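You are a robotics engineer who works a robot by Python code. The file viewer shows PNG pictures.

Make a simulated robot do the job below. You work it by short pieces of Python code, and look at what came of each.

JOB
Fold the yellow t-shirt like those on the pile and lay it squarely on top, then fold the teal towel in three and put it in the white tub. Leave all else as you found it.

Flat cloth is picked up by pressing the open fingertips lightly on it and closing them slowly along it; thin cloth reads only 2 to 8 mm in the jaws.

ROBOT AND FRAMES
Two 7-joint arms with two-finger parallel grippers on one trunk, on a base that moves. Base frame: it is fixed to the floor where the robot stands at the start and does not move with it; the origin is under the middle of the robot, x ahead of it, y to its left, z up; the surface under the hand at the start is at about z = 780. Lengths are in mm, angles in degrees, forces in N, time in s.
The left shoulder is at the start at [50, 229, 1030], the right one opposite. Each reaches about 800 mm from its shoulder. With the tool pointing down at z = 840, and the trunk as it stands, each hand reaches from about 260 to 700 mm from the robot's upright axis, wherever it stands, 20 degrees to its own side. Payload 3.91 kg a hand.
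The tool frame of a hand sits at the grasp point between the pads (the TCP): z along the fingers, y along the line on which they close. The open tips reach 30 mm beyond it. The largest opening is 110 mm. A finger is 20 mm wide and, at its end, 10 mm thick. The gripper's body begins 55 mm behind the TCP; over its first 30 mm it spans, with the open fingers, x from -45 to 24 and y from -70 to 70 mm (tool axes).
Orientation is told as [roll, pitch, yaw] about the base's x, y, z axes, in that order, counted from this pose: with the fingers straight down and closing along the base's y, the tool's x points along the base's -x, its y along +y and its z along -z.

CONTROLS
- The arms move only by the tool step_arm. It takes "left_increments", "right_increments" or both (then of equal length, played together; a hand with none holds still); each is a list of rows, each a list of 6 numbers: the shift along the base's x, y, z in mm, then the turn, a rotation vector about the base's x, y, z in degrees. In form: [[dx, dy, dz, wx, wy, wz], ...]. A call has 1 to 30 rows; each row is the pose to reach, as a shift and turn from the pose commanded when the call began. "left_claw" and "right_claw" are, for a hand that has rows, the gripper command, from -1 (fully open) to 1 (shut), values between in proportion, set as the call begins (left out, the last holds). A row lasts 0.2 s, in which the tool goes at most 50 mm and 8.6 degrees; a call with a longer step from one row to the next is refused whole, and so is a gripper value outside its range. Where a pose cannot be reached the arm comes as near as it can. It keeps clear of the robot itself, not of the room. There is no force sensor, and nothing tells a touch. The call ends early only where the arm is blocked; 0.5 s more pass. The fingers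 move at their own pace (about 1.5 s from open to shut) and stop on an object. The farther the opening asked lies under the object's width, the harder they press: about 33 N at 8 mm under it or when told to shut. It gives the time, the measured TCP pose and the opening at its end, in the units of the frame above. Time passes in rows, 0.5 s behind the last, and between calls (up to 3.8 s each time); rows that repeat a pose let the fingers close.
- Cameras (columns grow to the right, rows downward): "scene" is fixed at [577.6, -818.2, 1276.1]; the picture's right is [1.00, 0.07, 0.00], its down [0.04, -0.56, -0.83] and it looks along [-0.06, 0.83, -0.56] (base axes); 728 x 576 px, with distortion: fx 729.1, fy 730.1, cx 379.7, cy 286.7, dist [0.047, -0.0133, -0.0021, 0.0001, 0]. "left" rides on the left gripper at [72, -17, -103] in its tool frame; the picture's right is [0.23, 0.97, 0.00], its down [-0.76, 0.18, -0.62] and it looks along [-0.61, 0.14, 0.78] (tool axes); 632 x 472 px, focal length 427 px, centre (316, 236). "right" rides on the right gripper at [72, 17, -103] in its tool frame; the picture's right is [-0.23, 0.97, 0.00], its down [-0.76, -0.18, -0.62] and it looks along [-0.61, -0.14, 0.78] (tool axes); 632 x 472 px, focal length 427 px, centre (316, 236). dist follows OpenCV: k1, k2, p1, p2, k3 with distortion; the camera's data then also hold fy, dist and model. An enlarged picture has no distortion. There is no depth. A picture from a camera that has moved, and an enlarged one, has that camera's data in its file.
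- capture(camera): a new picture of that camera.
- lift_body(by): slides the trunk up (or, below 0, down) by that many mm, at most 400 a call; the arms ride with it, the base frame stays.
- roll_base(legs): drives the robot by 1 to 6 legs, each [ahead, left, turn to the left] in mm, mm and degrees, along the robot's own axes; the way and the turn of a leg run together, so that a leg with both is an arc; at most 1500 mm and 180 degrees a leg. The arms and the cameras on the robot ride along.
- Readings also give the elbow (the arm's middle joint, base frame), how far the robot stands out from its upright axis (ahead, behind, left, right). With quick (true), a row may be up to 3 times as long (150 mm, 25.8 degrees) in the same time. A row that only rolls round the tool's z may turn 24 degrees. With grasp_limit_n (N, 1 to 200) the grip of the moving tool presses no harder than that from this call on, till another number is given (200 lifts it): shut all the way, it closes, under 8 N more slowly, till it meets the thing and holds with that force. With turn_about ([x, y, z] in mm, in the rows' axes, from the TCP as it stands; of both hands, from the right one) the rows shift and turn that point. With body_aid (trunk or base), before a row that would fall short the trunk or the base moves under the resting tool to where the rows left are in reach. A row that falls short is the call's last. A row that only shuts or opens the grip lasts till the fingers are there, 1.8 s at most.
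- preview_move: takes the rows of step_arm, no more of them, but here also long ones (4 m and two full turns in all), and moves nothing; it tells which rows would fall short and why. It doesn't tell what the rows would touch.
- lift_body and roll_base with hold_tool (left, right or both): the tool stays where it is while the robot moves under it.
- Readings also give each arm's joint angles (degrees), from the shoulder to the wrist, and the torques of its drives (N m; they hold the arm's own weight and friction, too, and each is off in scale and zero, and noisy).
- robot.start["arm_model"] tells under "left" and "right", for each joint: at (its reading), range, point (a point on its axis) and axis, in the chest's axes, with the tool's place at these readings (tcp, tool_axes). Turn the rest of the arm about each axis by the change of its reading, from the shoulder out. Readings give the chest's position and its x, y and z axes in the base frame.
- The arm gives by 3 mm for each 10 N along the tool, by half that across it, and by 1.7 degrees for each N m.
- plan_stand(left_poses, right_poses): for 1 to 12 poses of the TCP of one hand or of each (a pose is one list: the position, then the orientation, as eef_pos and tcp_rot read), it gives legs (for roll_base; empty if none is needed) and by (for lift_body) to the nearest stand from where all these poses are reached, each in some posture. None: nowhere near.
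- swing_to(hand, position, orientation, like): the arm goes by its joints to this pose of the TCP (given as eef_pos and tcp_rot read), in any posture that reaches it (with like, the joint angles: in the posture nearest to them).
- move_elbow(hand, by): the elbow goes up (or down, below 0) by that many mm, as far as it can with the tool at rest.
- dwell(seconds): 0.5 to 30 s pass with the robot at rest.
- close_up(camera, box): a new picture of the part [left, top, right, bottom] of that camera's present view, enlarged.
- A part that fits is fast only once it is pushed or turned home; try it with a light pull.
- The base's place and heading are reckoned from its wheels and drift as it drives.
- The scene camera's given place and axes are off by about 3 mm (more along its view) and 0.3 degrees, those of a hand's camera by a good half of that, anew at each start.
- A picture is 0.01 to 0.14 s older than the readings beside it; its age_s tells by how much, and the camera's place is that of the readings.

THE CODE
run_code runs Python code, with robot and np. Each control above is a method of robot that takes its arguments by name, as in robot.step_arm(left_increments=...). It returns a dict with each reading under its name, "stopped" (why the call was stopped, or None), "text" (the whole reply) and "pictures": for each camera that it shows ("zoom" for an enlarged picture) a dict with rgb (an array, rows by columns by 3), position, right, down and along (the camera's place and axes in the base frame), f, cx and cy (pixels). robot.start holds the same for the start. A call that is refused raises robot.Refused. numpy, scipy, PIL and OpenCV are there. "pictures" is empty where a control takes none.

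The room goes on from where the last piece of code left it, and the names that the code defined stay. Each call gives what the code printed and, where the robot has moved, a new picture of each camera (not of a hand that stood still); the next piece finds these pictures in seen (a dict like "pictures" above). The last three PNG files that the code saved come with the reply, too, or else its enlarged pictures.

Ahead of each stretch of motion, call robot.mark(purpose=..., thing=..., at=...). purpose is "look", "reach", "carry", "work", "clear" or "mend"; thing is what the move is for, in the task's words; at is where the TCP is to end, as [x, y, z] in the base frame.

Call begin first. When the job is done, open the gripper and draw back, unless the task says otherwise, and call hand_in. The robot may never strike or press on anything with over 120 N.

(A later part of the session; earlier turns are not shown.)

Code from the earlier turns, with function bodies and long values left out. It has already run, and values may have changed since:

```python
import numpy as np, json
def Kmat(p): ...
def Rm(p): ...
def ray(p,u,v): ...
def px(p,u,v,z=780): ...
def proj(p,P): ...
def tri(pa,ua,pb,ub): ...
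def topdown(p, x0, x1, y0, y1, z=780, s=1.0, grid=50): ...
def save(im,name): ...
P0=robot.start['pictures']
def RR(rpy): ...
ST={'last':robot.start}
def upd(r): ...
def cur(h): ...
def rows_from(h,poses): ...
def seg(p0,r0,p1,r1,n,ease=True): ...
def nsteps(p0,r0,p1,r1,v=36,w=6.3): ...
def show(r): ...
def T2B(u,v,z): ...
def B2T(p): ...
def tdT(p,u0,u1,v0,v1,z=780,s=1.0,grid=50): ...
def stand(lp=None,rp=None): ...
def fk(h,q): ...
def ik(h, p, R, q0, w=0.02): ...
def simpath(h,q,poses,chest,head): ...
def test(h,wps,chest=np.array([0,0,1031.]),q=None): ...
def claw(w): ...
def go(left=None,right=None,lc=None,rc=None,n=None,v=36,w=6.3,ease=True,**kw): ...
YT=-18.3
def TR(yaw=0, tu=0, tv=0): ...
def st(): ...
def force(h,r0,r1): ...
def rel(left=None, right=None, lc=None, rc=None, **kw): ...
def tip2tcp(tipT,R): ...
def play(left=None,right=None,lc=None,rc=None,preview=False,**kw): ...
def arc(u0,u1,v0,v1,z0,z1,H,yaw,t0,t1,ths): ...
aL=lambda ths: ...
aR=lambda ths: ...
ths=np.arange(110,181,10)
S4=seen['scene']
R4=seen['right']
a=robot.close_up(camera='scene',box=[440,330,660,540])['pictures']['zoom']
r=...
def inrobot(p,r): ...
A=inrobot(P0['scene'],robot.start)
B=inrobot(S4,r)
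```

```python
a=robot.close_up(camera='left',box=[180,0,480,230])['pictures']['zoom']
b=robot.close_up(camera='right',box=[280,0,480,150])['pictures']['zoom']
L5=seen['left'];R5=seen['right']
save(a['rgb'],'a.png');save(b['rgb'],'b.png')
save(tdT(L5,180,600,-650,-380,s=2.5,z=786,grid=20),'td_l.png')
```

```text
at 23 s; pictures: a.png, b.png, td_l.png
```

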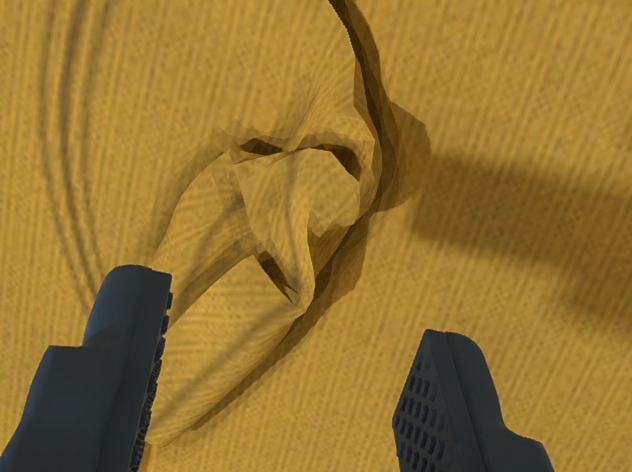

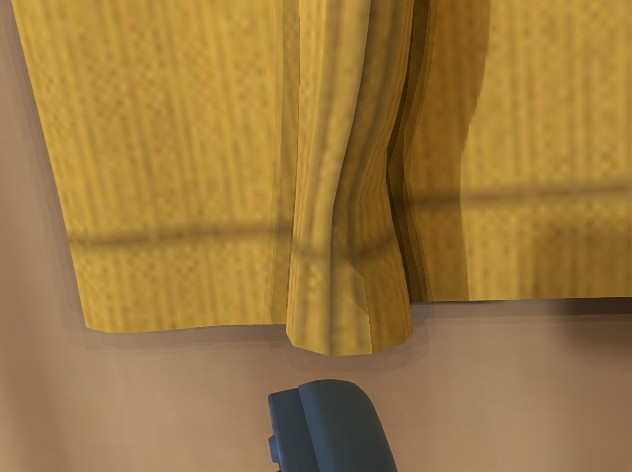

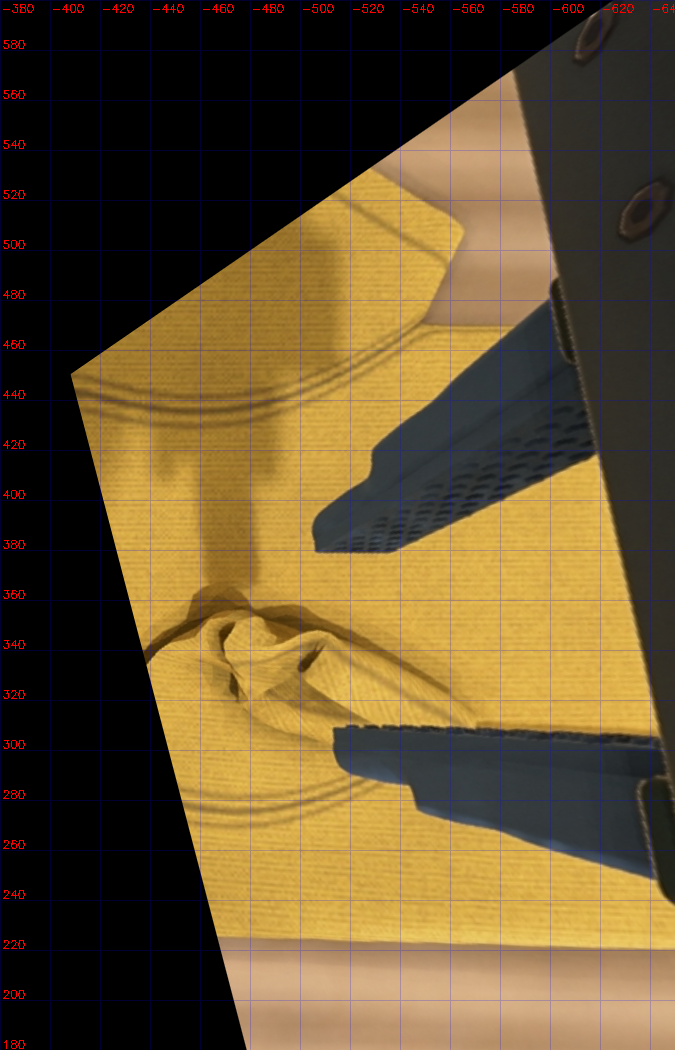

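```python
for ul,ur in ((500,440),(520,456),(540,456),(540,480),(540,540),(500,500)):
    print(ul,ur,stand(lp=[list(T2B(ul,-476,812))+[0,0,-108.3]],rp=[list(T2B(ur,-798,812))+[0,0,-108.3]]))
for uu in (420,440,460,480):
    print(uu,stand(lp=[list(T2B(uu,-400,812))+[0,0,-108.3]],rp=[list(T2B(uu,-850,812))+[0,0,-108.3]]))
print(ST['last']['text'])
```

```text
500 440 None
520 456 None
540 456 None
540 480 None
540 540 None
500 500 None
420 (array([-172.2, -621.9]), -19.0, 0.0, [[75.0, 0.0, 0.0]])
440 (array([-172.2, -621.9]), -19.0, 0.0, [[75.0, 0.0, 0.0]])
460 None
480 None
clock: 22.9
left_eef_pos: [742.2, -331.0, 896.5]
left_tcp_rot: [-12.0, 0.2, -108.4]
left_grip_width: 41.9
left_joint angles: [94.5, 6.3, -87.0, 27.8, 93.6, -106.8, -66.8]
left_joint torques: [17.69, 0.63, 1.81, -0.02, 0.11, -0.54, 0.09]
left_elbow: [538.9, -164.8, 1052.6]
right_eef_pos: [579.6, -615.5, 896.5]
right_tcp_rot: [-29.8, 0.0, -108.3]
right_grip_width: 35.6
right_joint angles: [100.9, 9.9, -116.5, 35.7, -52.4, 112.8, -66.9]
right_joint torques: [16.83, 0.78, 3.26, -2.15, 0.2, 0.47, -0.08]
right_elbow: [373.3, -641.0, 1080.3]
left joints allow a turn about the tool's z of: [100.0, -240.0]
right joints allow a turn about the tool's z of: [240.0, -100.0]
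trunk travel left (down, up): [-250.0, 253.0]
robot x, y, heading: [121.3, -277.0, -19.0]
stands out: [695.0, 295.0, 302.0, 336.0]
chest position: [119.6, -276.9, 1028.0]
chest axes: [[0.9452, -0.3265, -0.0002], [0.3265, 0.9452, 0.0], [0.0002, 0.0, 1.0]]
at 23 s; pictures: scene
```

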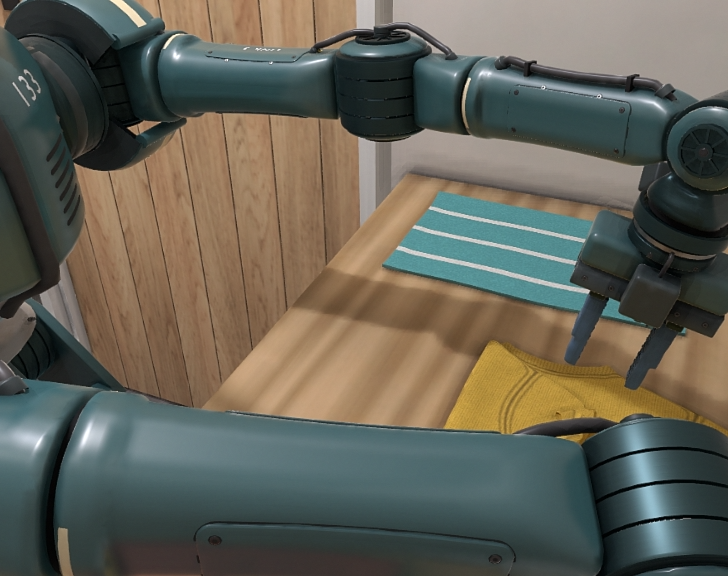

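```python
def tp(u,v,z,yaw,tu=0,tv=0):
    R=TR(yaw,tu,tv); return (tip2tcp((u,v,z),R),R)
def chain(h,wps):
    p,r=cur(h); out=[]
    for (p1,r1),n in wps:
        out+=seg(p,r,p1,r1,n,ease=False); p,r=p1,r1
    return out
pl=chain('left',[(tp(292,-478,815,-90,-3),3),(tp(284,-478,795,-90,0),2),(tp(287,-479,790,-90,0),1)])
pr=chain('right',[(tp(236,-788,818,-90,-18),3),(tp(229,-786,797,-90,-15),2),(tp(232,-786,791.5,-90,-15),1)])
robot.mark(purpose='mend',thing='yellow t-shirt, smooth the rolled sleeve end and hem edge',at=list(tp(392,-519,790,-90,5)[0]))
play(pl,pr,lc=0,rc=0); st()
```

```text
left tcp [ 285.  -477.9  822.2] tip [ 285.1 -477.8  792.2] rot [  0.2   0.1 -90.1] w 0.0 elb [  83.6 -256.  1016.3] q [ 87.  31. -88.  82.  87. -89. -38.]
right tcp [ 240.3 -788.1  819.2] tip [ 232.4 -788.1  790.3] rot [-15.3   0.1 -89.9] w 0.0 elb [  74.7 -976.3 1092.4] q [ 105.   26. -120.   79.  -60.   82.  -48.]
stopped None clock 24.5 chest [-248.4 -621.1 1029. ]
at 25 s; pictures: scene, right, left
```

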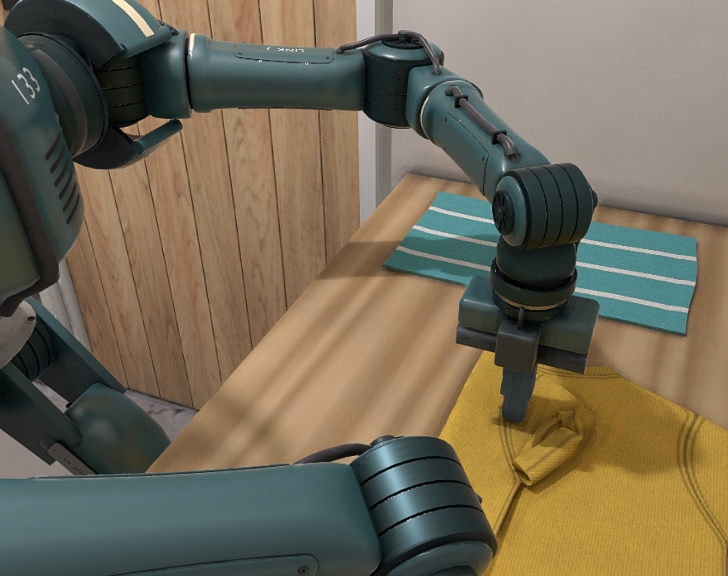

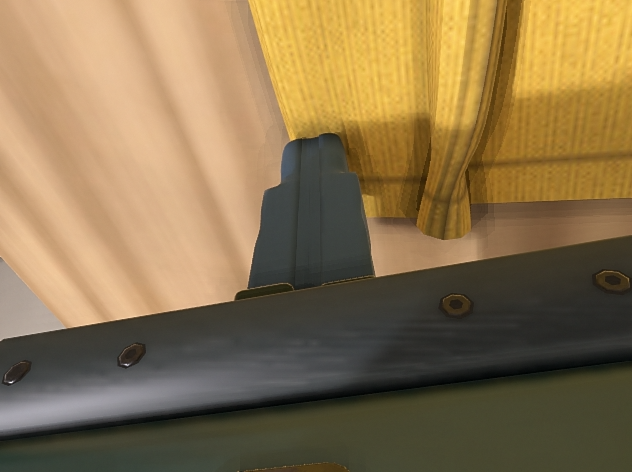

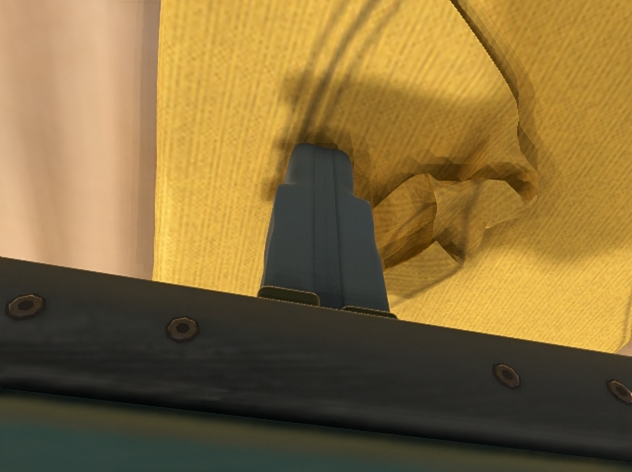

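```python
a=robot.close_up(camera='scene',box=[470,375,620,495])
b=robot.close_up(camera='right',box=[260,90,500,270])
```

```text
at 25 s; pictures: 079_zoom.png, 080_zoom.png
```

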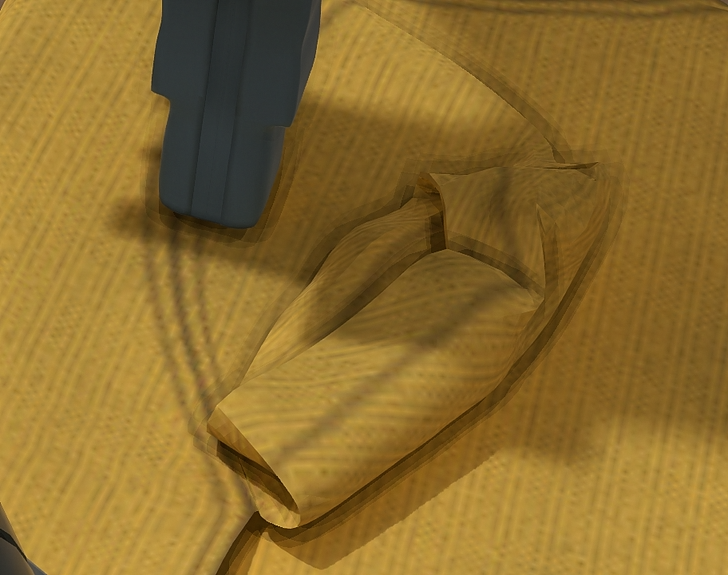

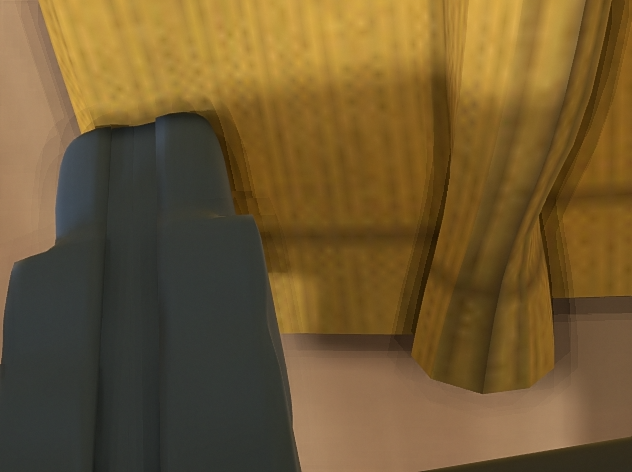

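```python
pl=chain('left',[(tp(298,-489,792,-90,0),1),(tp(392,-519,791,-90,5),6),(tp(398,-519,812,-90,8),1),(tp(400,-510,850,-90,8),1)])
pr=chain('right',[(tp(243,-788,792.5,-90,-15),1),(tp(305,-788,791.5,-90,-8),6),(tp(314,-790,812,-90,-4),1),(tp(325,-795,850,-90,0),1)])
play(pl,pr,preview=True)
play(pl,pr); st()
```

```text
every row is in reach
left tcp [ 394.4 -512.2  878. ] tip [ 398.4 -512.2  848.3] rot [  7.7  -0.1 -90.1] w 0.0 elb [ 112.9 -355.5 1046.4] q [ 92.  11. -87.  46.  85. -88. -55.]
right tcp [ 326.5 -796.8  880.1] tip [ 326.7 -796.8  850.1] rot [  0.4  -0.1 -90.2] w 0.0 elb [  78.8 -957.5 1117.8] q [ 110.   23. -119.   67.  -65.   79.  -53.]
stopped None clock 26.9 chest [-248.1 -621.2 1029.3]
at 27 s; pictures: scene, right, left
```

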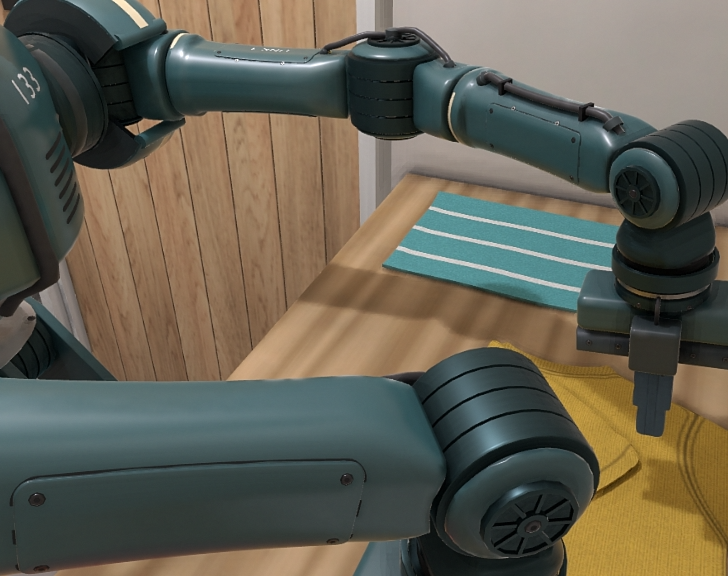

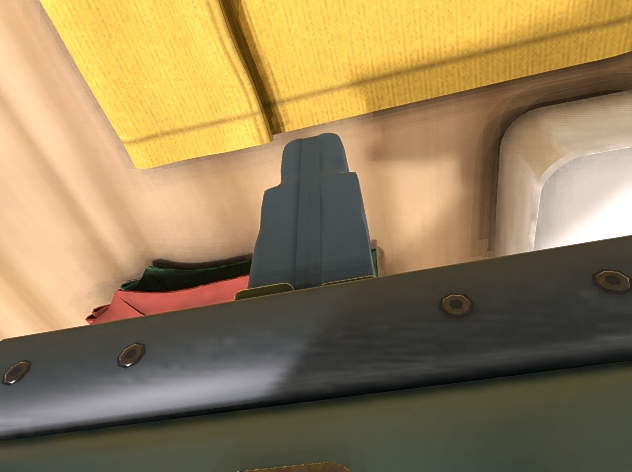

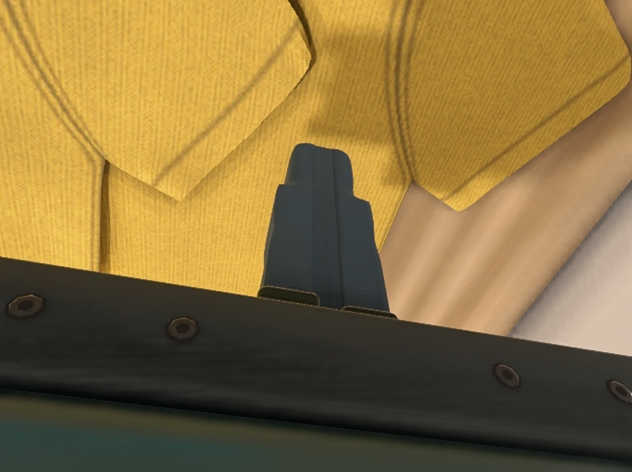

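```python
L6=seen['left'];R6=seen['right']
save(tdT(L6,200,640,-680,-420,s=2.2,z=785,grid=20),'td_l.png')
save(tdT(R6,180,540,-960,-740,s=2.5,z=784,grid=20),'td_r.png')
print('near sleeve tip',B2T(px(L6,312,62,z=789)),'corner',B2T(px(L6,180,202,z=789)),'armpit',B2T(px(L6,105,160,z=789)))
print('far sleeve tip',B2T(px(L6,631,72,z=784)),'corner',B2T(px(L6,459,211,z=784)),'armpit',B2T(px(L6,413,183,z=784)))
print('hem fold',B2T(px(R6,136,168,z=786)),'flap edge',B2T(px(R6,271,139,z=788)))
```

```text
near sleeve tip [ 400.9 -495.5  789. ] corner [ 348.2 -578.3  789. ] armpit [ 313.3 -558.3  789. ]
far sleeve tip [ 562.  -471.6  784. ] corner [ 510.2 -566.4  784. ] armpit [ 473.4 -551.4  784. ]
hem fold [ 227.1 -811.3  786. ] flap edge [ 301.2 -811.2  788. ]
at 27 s; pictures: td_l.png, td_r.png
```

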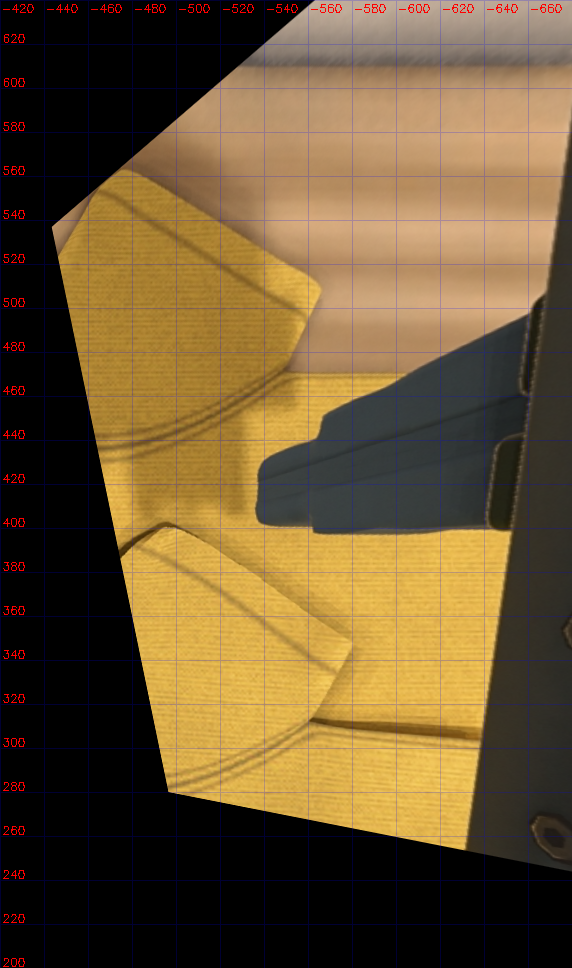

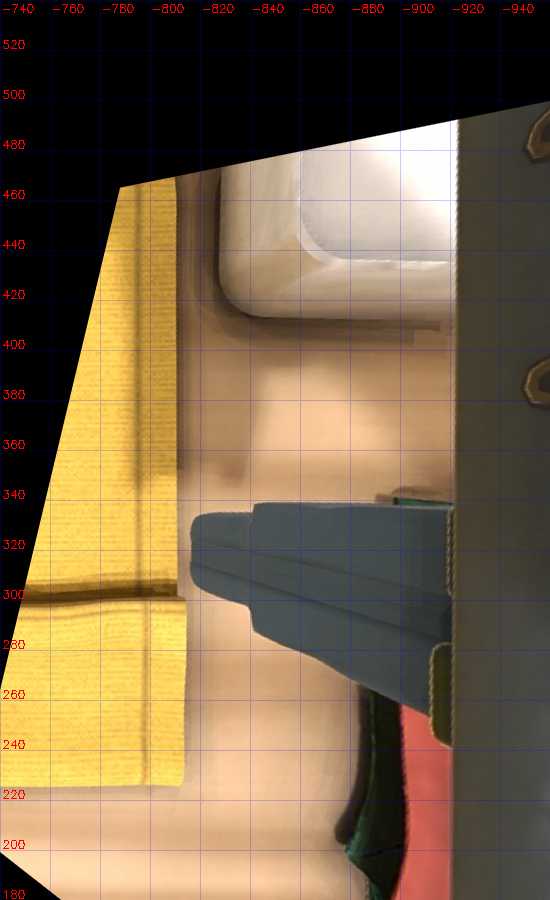

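```python
def leg_to(u,v,hrel):
    x,y,h=ST['last']['robot x, y, heading']; t=T2B(u,v,0)[:2]-[x,y]; dh=hrel+YT-h
    m=np.radians(h+dh/2); a=np.radians(dh/2); k=np.sin(a)/a if abs(a)>1e-6 else 1
    return [float((np.cos(m)*t[0]+np.sin(m)*t[1])/k),float((-np.sin(m)*t[0]+np.cos(m)*t[1])/k),float(dh)]
lg=leg_to(-141,-635,-9); print(lg)
robot.mark(purpose='reach',thing='yellow t-shirt, far sleeve and hem corner',at=list(T2B(533,-474,812)))
r=upd(robot.roll_base(legs=[lg],hold_tool='both')); st(); print(r['text'][:300]); x,y,h=r['robot x, y, heading']; print(B2T([x,y,0]),h-YT)
pl=chain('left',[(tp(533,-474,822,-90),5),(tp(533,-474,780,-90),2)]); pr=chain('right',[(tp(451,-797,850,-90),5),(tp(451,-797,780,-90),2)])
play(pl,pr,preview=True)
```

```text
[107.09860497399713, -4.946622416671518, -8.3]
left tcp [ 392.6 -510.9  876.8] tip [ 396.7 -510.9  847.1] rot [  7.9  -0.1 -89.8] w 0.0 elb [ 208.5 -258.1 1039.7] q [ 92.  44. -87.  96.  85. -91. -28.]
right tcp [ 325.2 -795.7  881.5] tip [ 325.4 -795.7  851.5] rot [  0.3   0.  -90.2] w 0.0 elb [  125.  -1006.8  1147. ] q [ 115.   21. -118.   90.  -66.   74.  -40.]
stopped None clock 29.8 chest [-144.9 -636.5 1030.4]
clock: 29.8
left_eef_pos: [763.3, -373.3, 876.8]
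left_tcp_rot: [7.9, -0.1, -108.1]
left_grip_width: 0.0
left_joint angles: [92.5, 43.6, -87.0, 96.3, 85.4, -90.6, -28.4]
left_joint torques: [13.51, 0.27, 5.03, -0.24, -0.13, -0.18, 0.08]
left_elbow: [667.9, -75.5, 1039.7]
right_eef_pos: [609.9, -622.6
[-146.2 -636.9    0. ] -8.8
every row is in reach
at 30 s; pictures: scene
```

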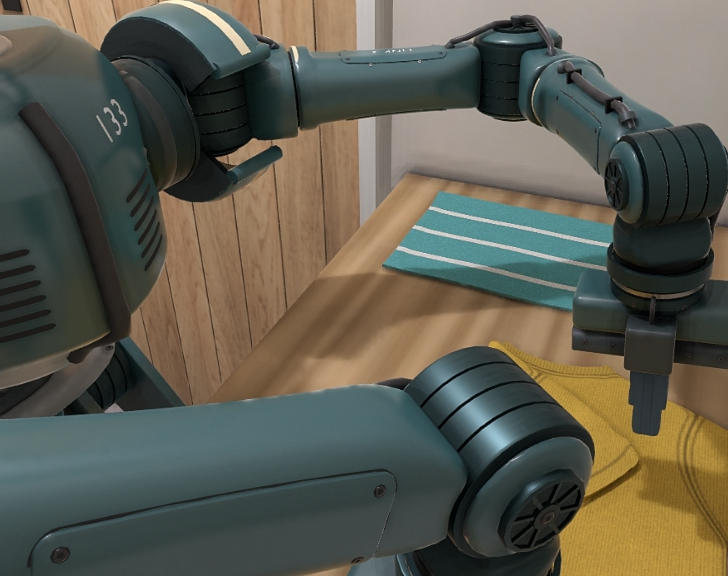

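```python
r=go(left=tp(526,-474,815,-90),right=tp(451,-796,840,-90),lc=40,rc=36,v=28); st()
```

```text
left tcp [ 523.8 -473.   847.1] tip [ 523.9 -472.9  817.1] rot [  0.2   0.1 -90. ] w 40.1 elb [ 247.4 -358.9 1026.2] q [ 89.  24. -86.  41.  87. -92. -63.]
right tcp [ 449.1 -793.8  870.3] tip [ 449.  -793.8  840.3] rot [ -0.1   0.  -90.1] w 36.0 elb [ 174.8 -909.5 1084. ] q [ 102.    2. -114.   41.  -64.   84.  -64.]
stopped None clock 32.3 chest [-144.8 -636.4 1030.4]
at 32 s; pictures: scene, right, left
```

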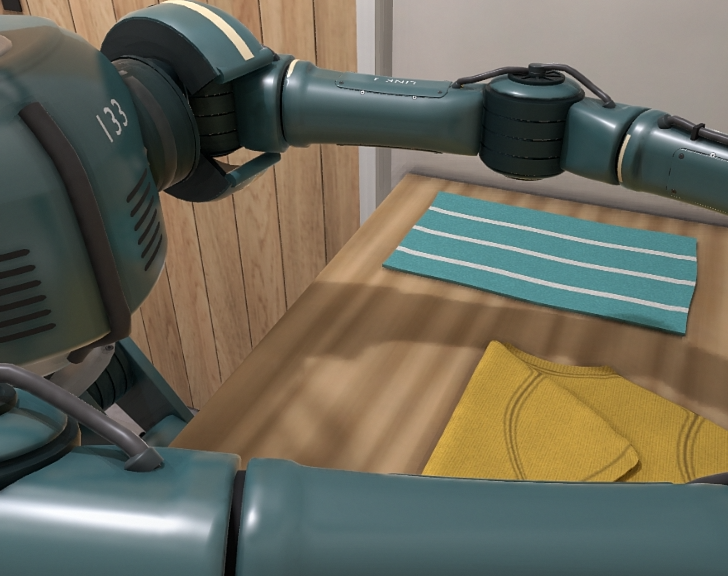

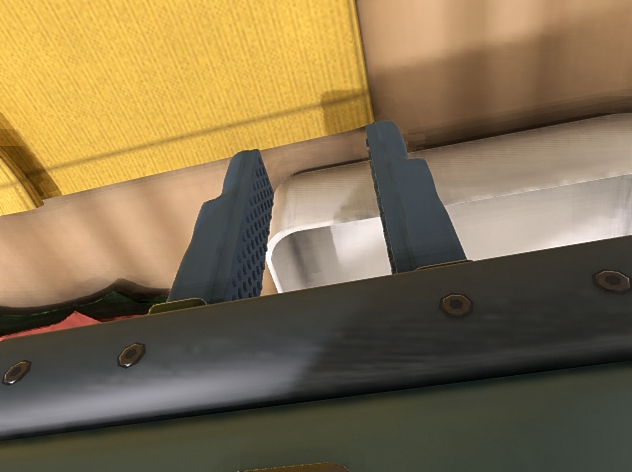

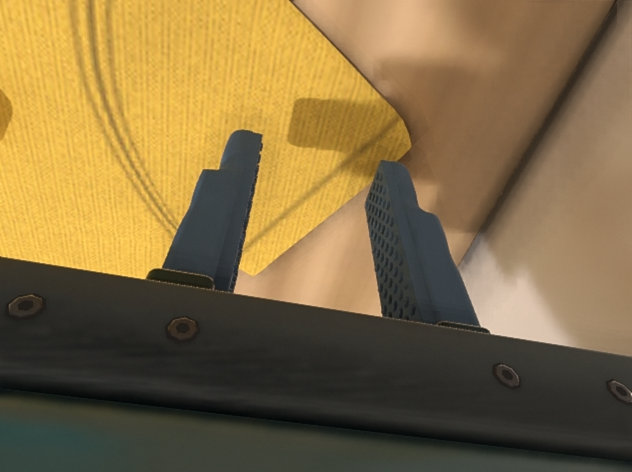

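```python
L7=seen['left'];R7=seen['right'];S7=seen['scene']
print('sleeve tip',B2T(px(L7,411,146,z=784)),'corner',B2T(px(L7,254,275,z=784)),'wall',B2T(px(L7,540,128,z=780)))
print('hem',B2T(px(R7,374,123,z=783)),B2T(px(R7,356,0,z=783)),'flap',B2T(px(R7,42,206,z=788)))
print('tub base',B2T(px(R7,300,171,z=782)),B2T(px(R7,600,115,z=782)))
for z in (820,828,835): print('rim',z,B2T(px(R7,330,223,z=z)),B2T(px(R7,600,176,z=z)),B2T(px(R7,267,255,z=z)))
save(tdT(S7,100,500,-700,-300,s=2,z=786,grid=20),'td_s.png')
```

```text
sleeve tip [ 565.  -473.2  784. ] corner [ 510.4 -564.1  784. ] wall [ 617.  -454.5  780. ]
hem [ 474.7 -807.9  783. ] [ 475.4 -755.6  783. ] flap [ 298.6 -811.2  788. ]
tub base [ 434.3 -825.3  782. ] [ 577.5 -828.6  782. ]
rim 820 [ 447.3 -833.1  820. ] [ 560.1 -835.   820. ] [ 414.3 -844.7  820. ]
rim 828 [ 448.3 -827.2  828. ] [ 555.2 -829.   828. ] [ 417.1 -838.2  828. ]
rim 835 [ 449.3 -822.   835. ] [ 551.  -823.8  835. ] [ 419.5 -832.5  835. ]
at 32 s; pictures: td_s.png
```

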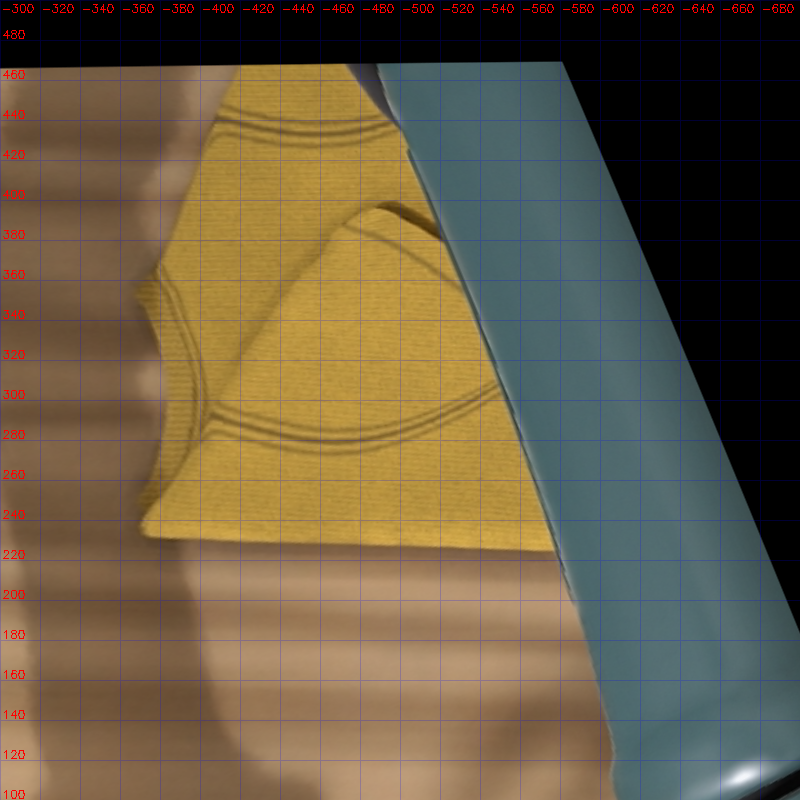

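```python
ra=ST['last']
fr=[0.35,0.68,0.87,0.96,1]
rb=rel(left=[[2.5*f,-1*f,-37.8*f] for f in fr],right=[[7.5*min(1,f*1.4),-0.5*f,-61*f] for f in fr],rc=31); st()
for h in ('left','right'): print(h,force(h,ra,rb))
```

```text
left tcp [ 527.6 -475.2  811.9] tip [ 527.7 -475.2  781.9] rot [  0.2   0.  -90. ] w 40.1 elb [ 248.7 -369.4 1010.4] q [ 86.  22. -86.  37.  86. -88. -65.]
right tcp [ 455.3 -793.3  813. ] tip [ 455.3 -793.3  783. ] rot [  0.    0.  -90.1] w 31.2 elb [ 177.5 -898.5 1051.2] q [  95.    0. -116.   37.  -66.   79.  -65.]
stopped None clock 33.4 chest [-145.  -634.4 1029.5]
left [-4.1 -0.   9.2]
right [-0.7 -0.5  5.9]
at 33 s; pictures: scene, right, left
```

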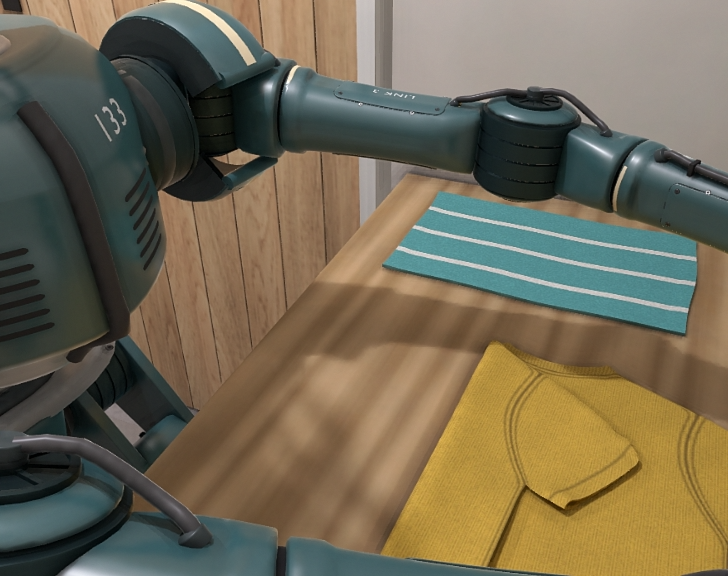

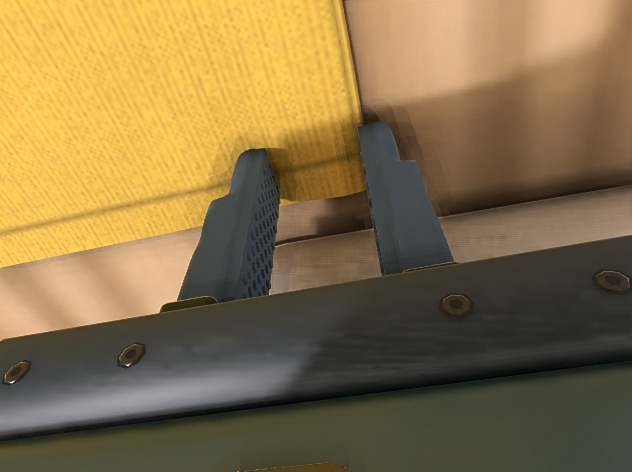

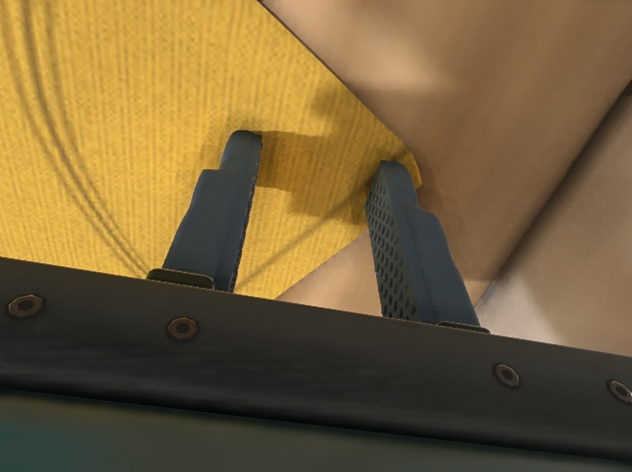

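```python
robot.mark(purpose='work',thing='yellow t-shirt, pinch the far side',at=list(T2B(510,-475,812)))
rel(left=[[-6.5,0,0]],right=[[-5,0,-0.5]],lc=27,rc=21)
rel(left=[[-6.5,0,0]],right=[[-5,0,0]],lc=14,rc=11)
r=rel(left=[[-5,0,0],[-5,0,0]],right=[[-3.5,0,0],[-3.5,0,0]],lc=0,rc=0); st()
b=robot.close_up(camera='right',box=[200,60,440,240])
```

```text
left tcp [ 512.4 -475.1  812.8] tip [ 512.6 -475.3  782.8] rot [  0.4  -0.4 -90.1] w 3.8 elb [ 244.4 -340.5 1012.6] q [ 87.  27. -88.  48.  88. -88. -60.]
right tcp [ 443.8 -794.7  812.8] tip [ 443.9 -794.7  782.8] rot [  0.2   0.  -90.3] w 3.6 elb [ 175.9 -918.1 1056.5] q [  97.    3. -116.   44.  -67.   78.  -62.]
stopped None clock 35.9 chest [-144.8 -635.6 1029.2]
at 36 s; pictures: scene, right, left, 094_zoom.png
```

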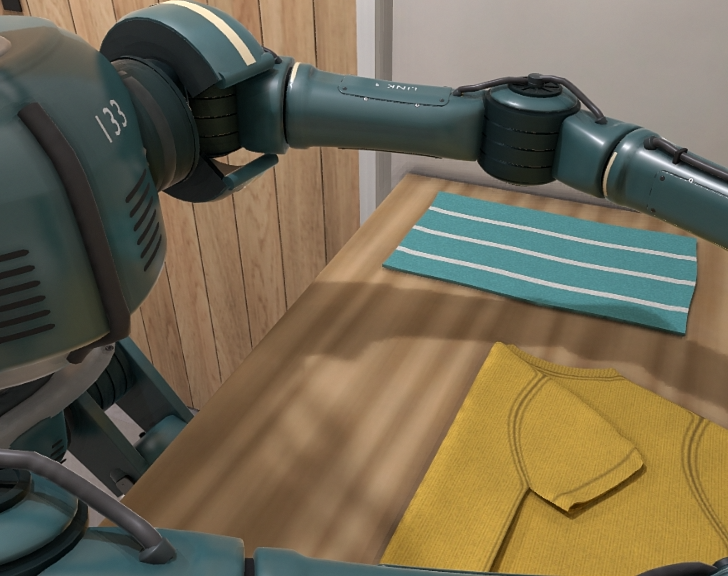

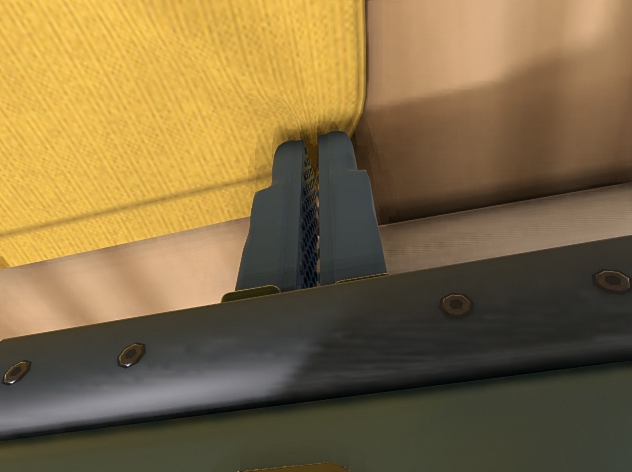

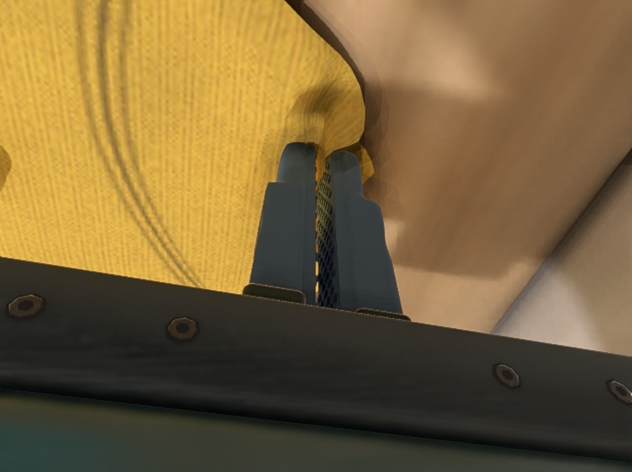

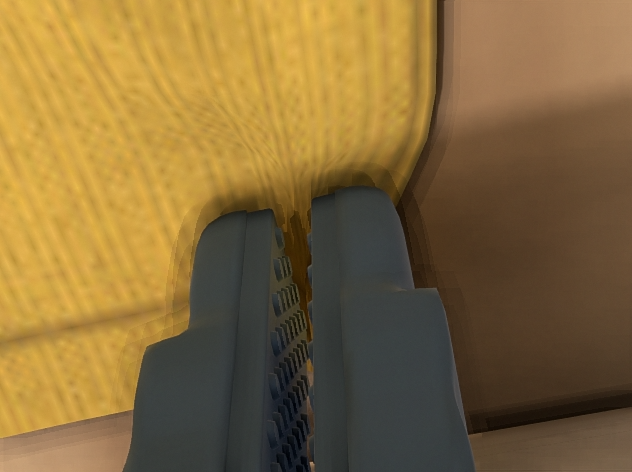

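```python
aL=lambda ths: arc(512.5,323,-475.3,-476,782.5,798,86,-90,0,12,ths)
aR=lambda ths: arc(444,380,-794.7,-796,782.5,793,28,-90,0,15,ths)
ths=np.arange(10,181,10)
play(aL(ths),aR(ths),preview=True)
robot.mark(purpose='work',thing='yellow t-shirt, fold the far side in',at=list(aL([180])[0][0]))
play(aL(ths),aR(ths)); st()
S8=seen['scene']
```

```text
every row is in reach
left tcp [ 314.7 -474.8  823.9] tip [ 320.7 -474.6  794.5] rot [ 11.6   0.3 -89.7] w 3.8 elb [ 163.2 -197.3 1018.7] q [ 85.  57. -89. 120.  75. -85. -18.]
right tcp [ 375.6 -796.3  817.7] tip [ 383.4 -796.3  788.7] rot [ 14.9   0.  -89.9] w 3.4 elb [ 142.1 -998.6 1126.9] q [ 110.   19. -124.   89.  -82.   55.  -33.]
stopped None clock 40.1 chest [-143.6 -635.5 1032.3]
at 40 s; pictures: scene, right, left
```

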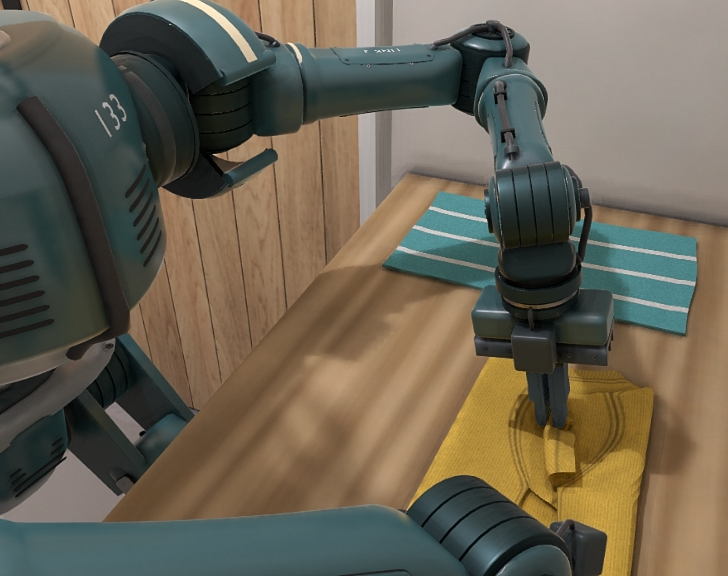

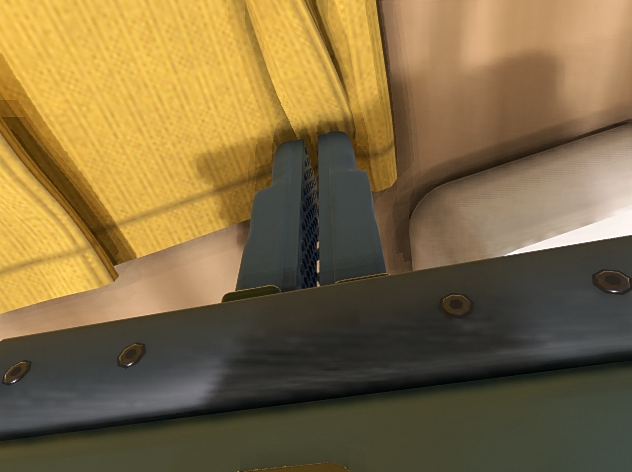

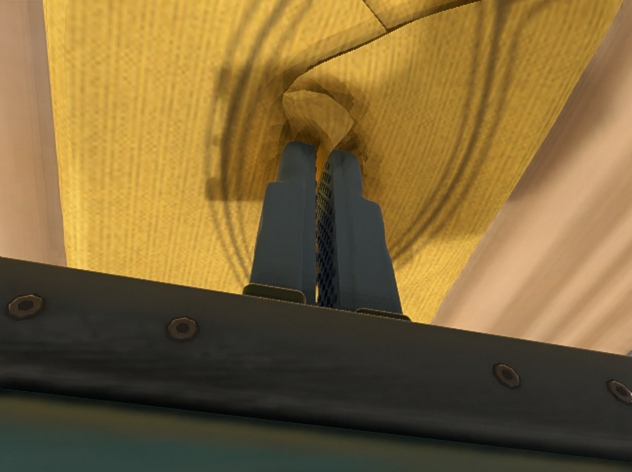

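```python
R8=seen['right'];L8=seen['left']
save(tdT(S8,180,480,-720,-320,s=2.5,z=790,grid=20),'td_s.png')
save(tdT(R8,260,460,-860,-720,s=4,z=786,grid=20),'td_r.png')
a=robot.close_up(camera='scene',box=[490,390,650,530])['pictures']['zoom']; save(a['rgb'],'a.png')
print('fold L',B2T(px(L8,600,30,z=787)),B2T(px(L8,440,312,z=787)),'near',B2T(px(L8,46,10,z=787)),B2T(px(L8,64,260,z=787)))
```

```text
fold L [ 410.7 -414.9  787. ] [ 416.5 -563.4  787. ] near [ 239.2 -442.2  787. ] [ 233.7 -532.7  787. ]
at 40 s; pictures: td_s.png, td_r.png, a.png
```

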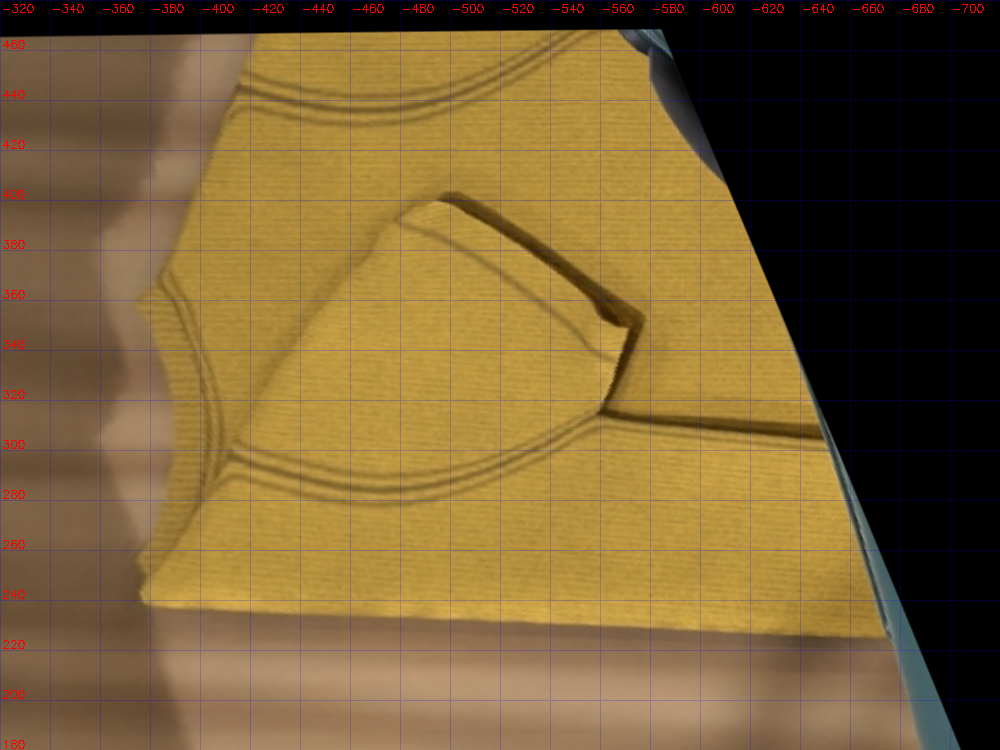

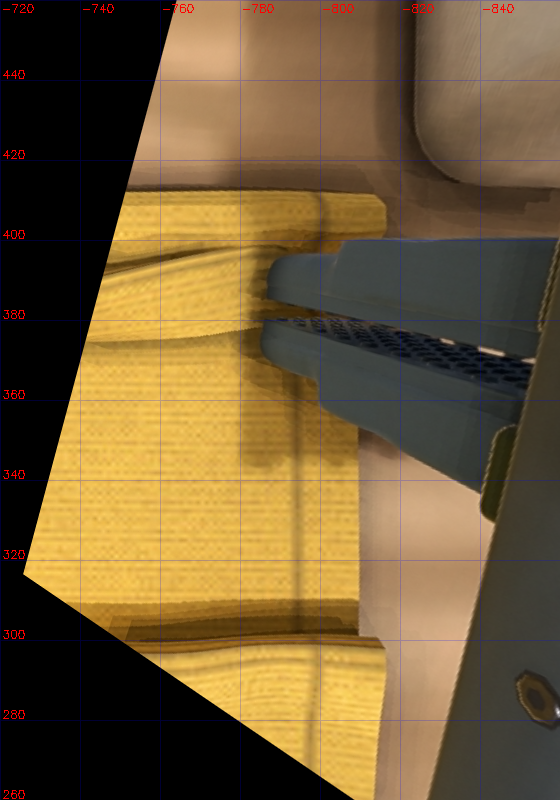

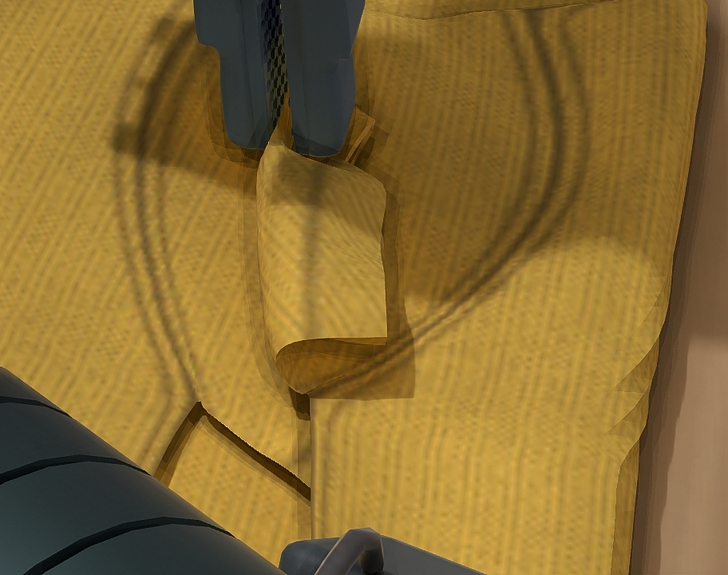

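```python
pl=chain('left',[(tp(316,-475,799,-90,12),1),(tp(314,-475,810,-90,12),1),(tp(322,-477,824,-90,12),1),(tp(355,-484,824,-90,12),1),(tp(382,-488,812,-90,12),1),(tp(384,-490,800,-90,12),1),(tp(372,-492,799.5,-90,12),1),(tp(258,-520,799,-90,12),6),(tp(250,-522,820,-90,12),1),(tp(255,-535,870,-90,10),2)])
pr=chain('right',[(tp(380,-796,793,-90,15),1),(tp(378,-795,804,-90,15),1),(tp(384,-792,816,-90,15),1),(tp(404,-786,816,-90,15),1),(tp(420,-782,806,-90,15),1),(tp(422,-782,796,-90,15),1),(tp(416,-782,795.5,-90,15),1),(tp(354,-784,795,-90,15),6),(tp(348,-784,815,-90,14),1),(tp(345,-780,865,-90,10),2)])
play(pl,pr,preview=True)
robot.mark(purpose='work',thing='yellow t-shirt, let go and smooth the far flap',at=list(pl[-4][0]))
play(pl,pr,lc=22,rc=18); st()
```

```text
every row is in reach
left tcp [ 249.8 -534.7  898.7] tip [ 255.  -534.8  869.1] rot [  9.9  -0.1 -90.2] w 21.3 elb [ 193.3 -236.4 1051.1] q [ 95.  48. -84. 128.  89. -96.  -2.]
right tcp [ 335.  -780.2  894. ] tip [ 340.2 -780.2  864.4] rot [  9.9  -0.1 -89.8] w 18.5 elb [  116.7 -1001.4  1163. ] q [ 119.   20. -119.   94.  -72.   67.  -34.]
stopped None clock 43.9 chest [-143.  -635.2 1030. ]
at 44 s; pictures: scene, right, left
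```

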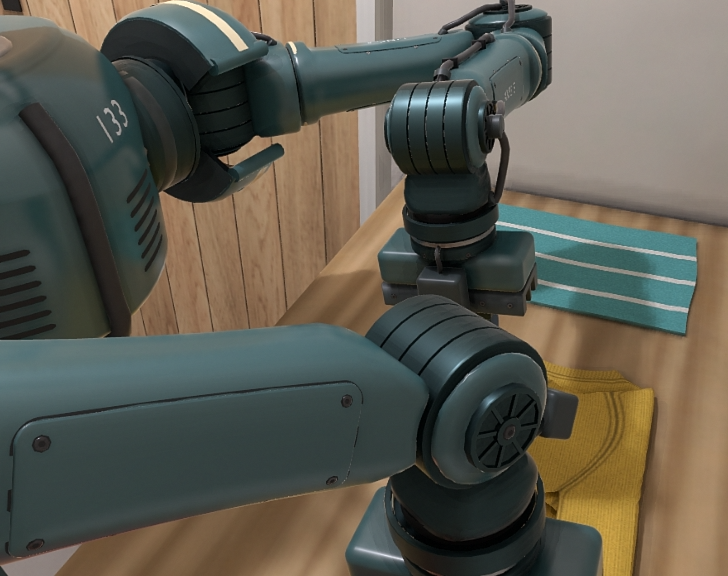

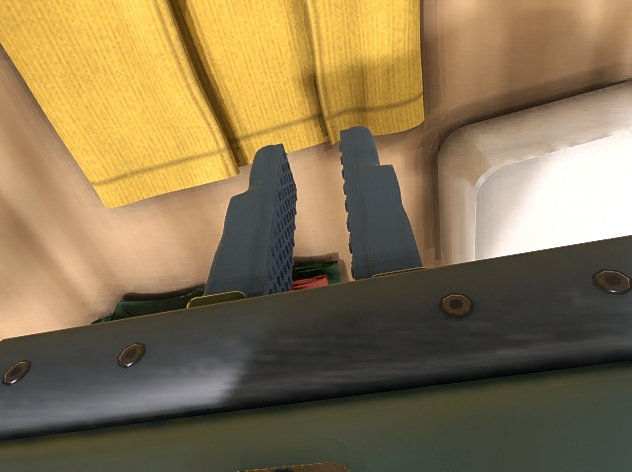

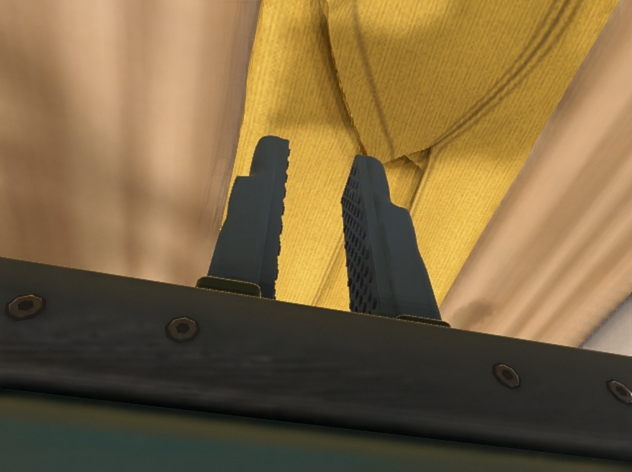

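```python
R9=seen['right'];L9=seen['left'];S9=seen['scene']
save(tdT(S9,180,480,-720,-320,s=2.5,z=790,grid=20),'td_s.png')
save(tdT(R9,180,480,-880,-720,s=3,z=787,grid=20),'td_r.png')
save(tdT(L9,180,480,-760,-440,s=2.5,z=789,grid=20),'td_l.png')
```

```text
at 44 s; pictures: td_s.png, td_r.png, td_l.png
```

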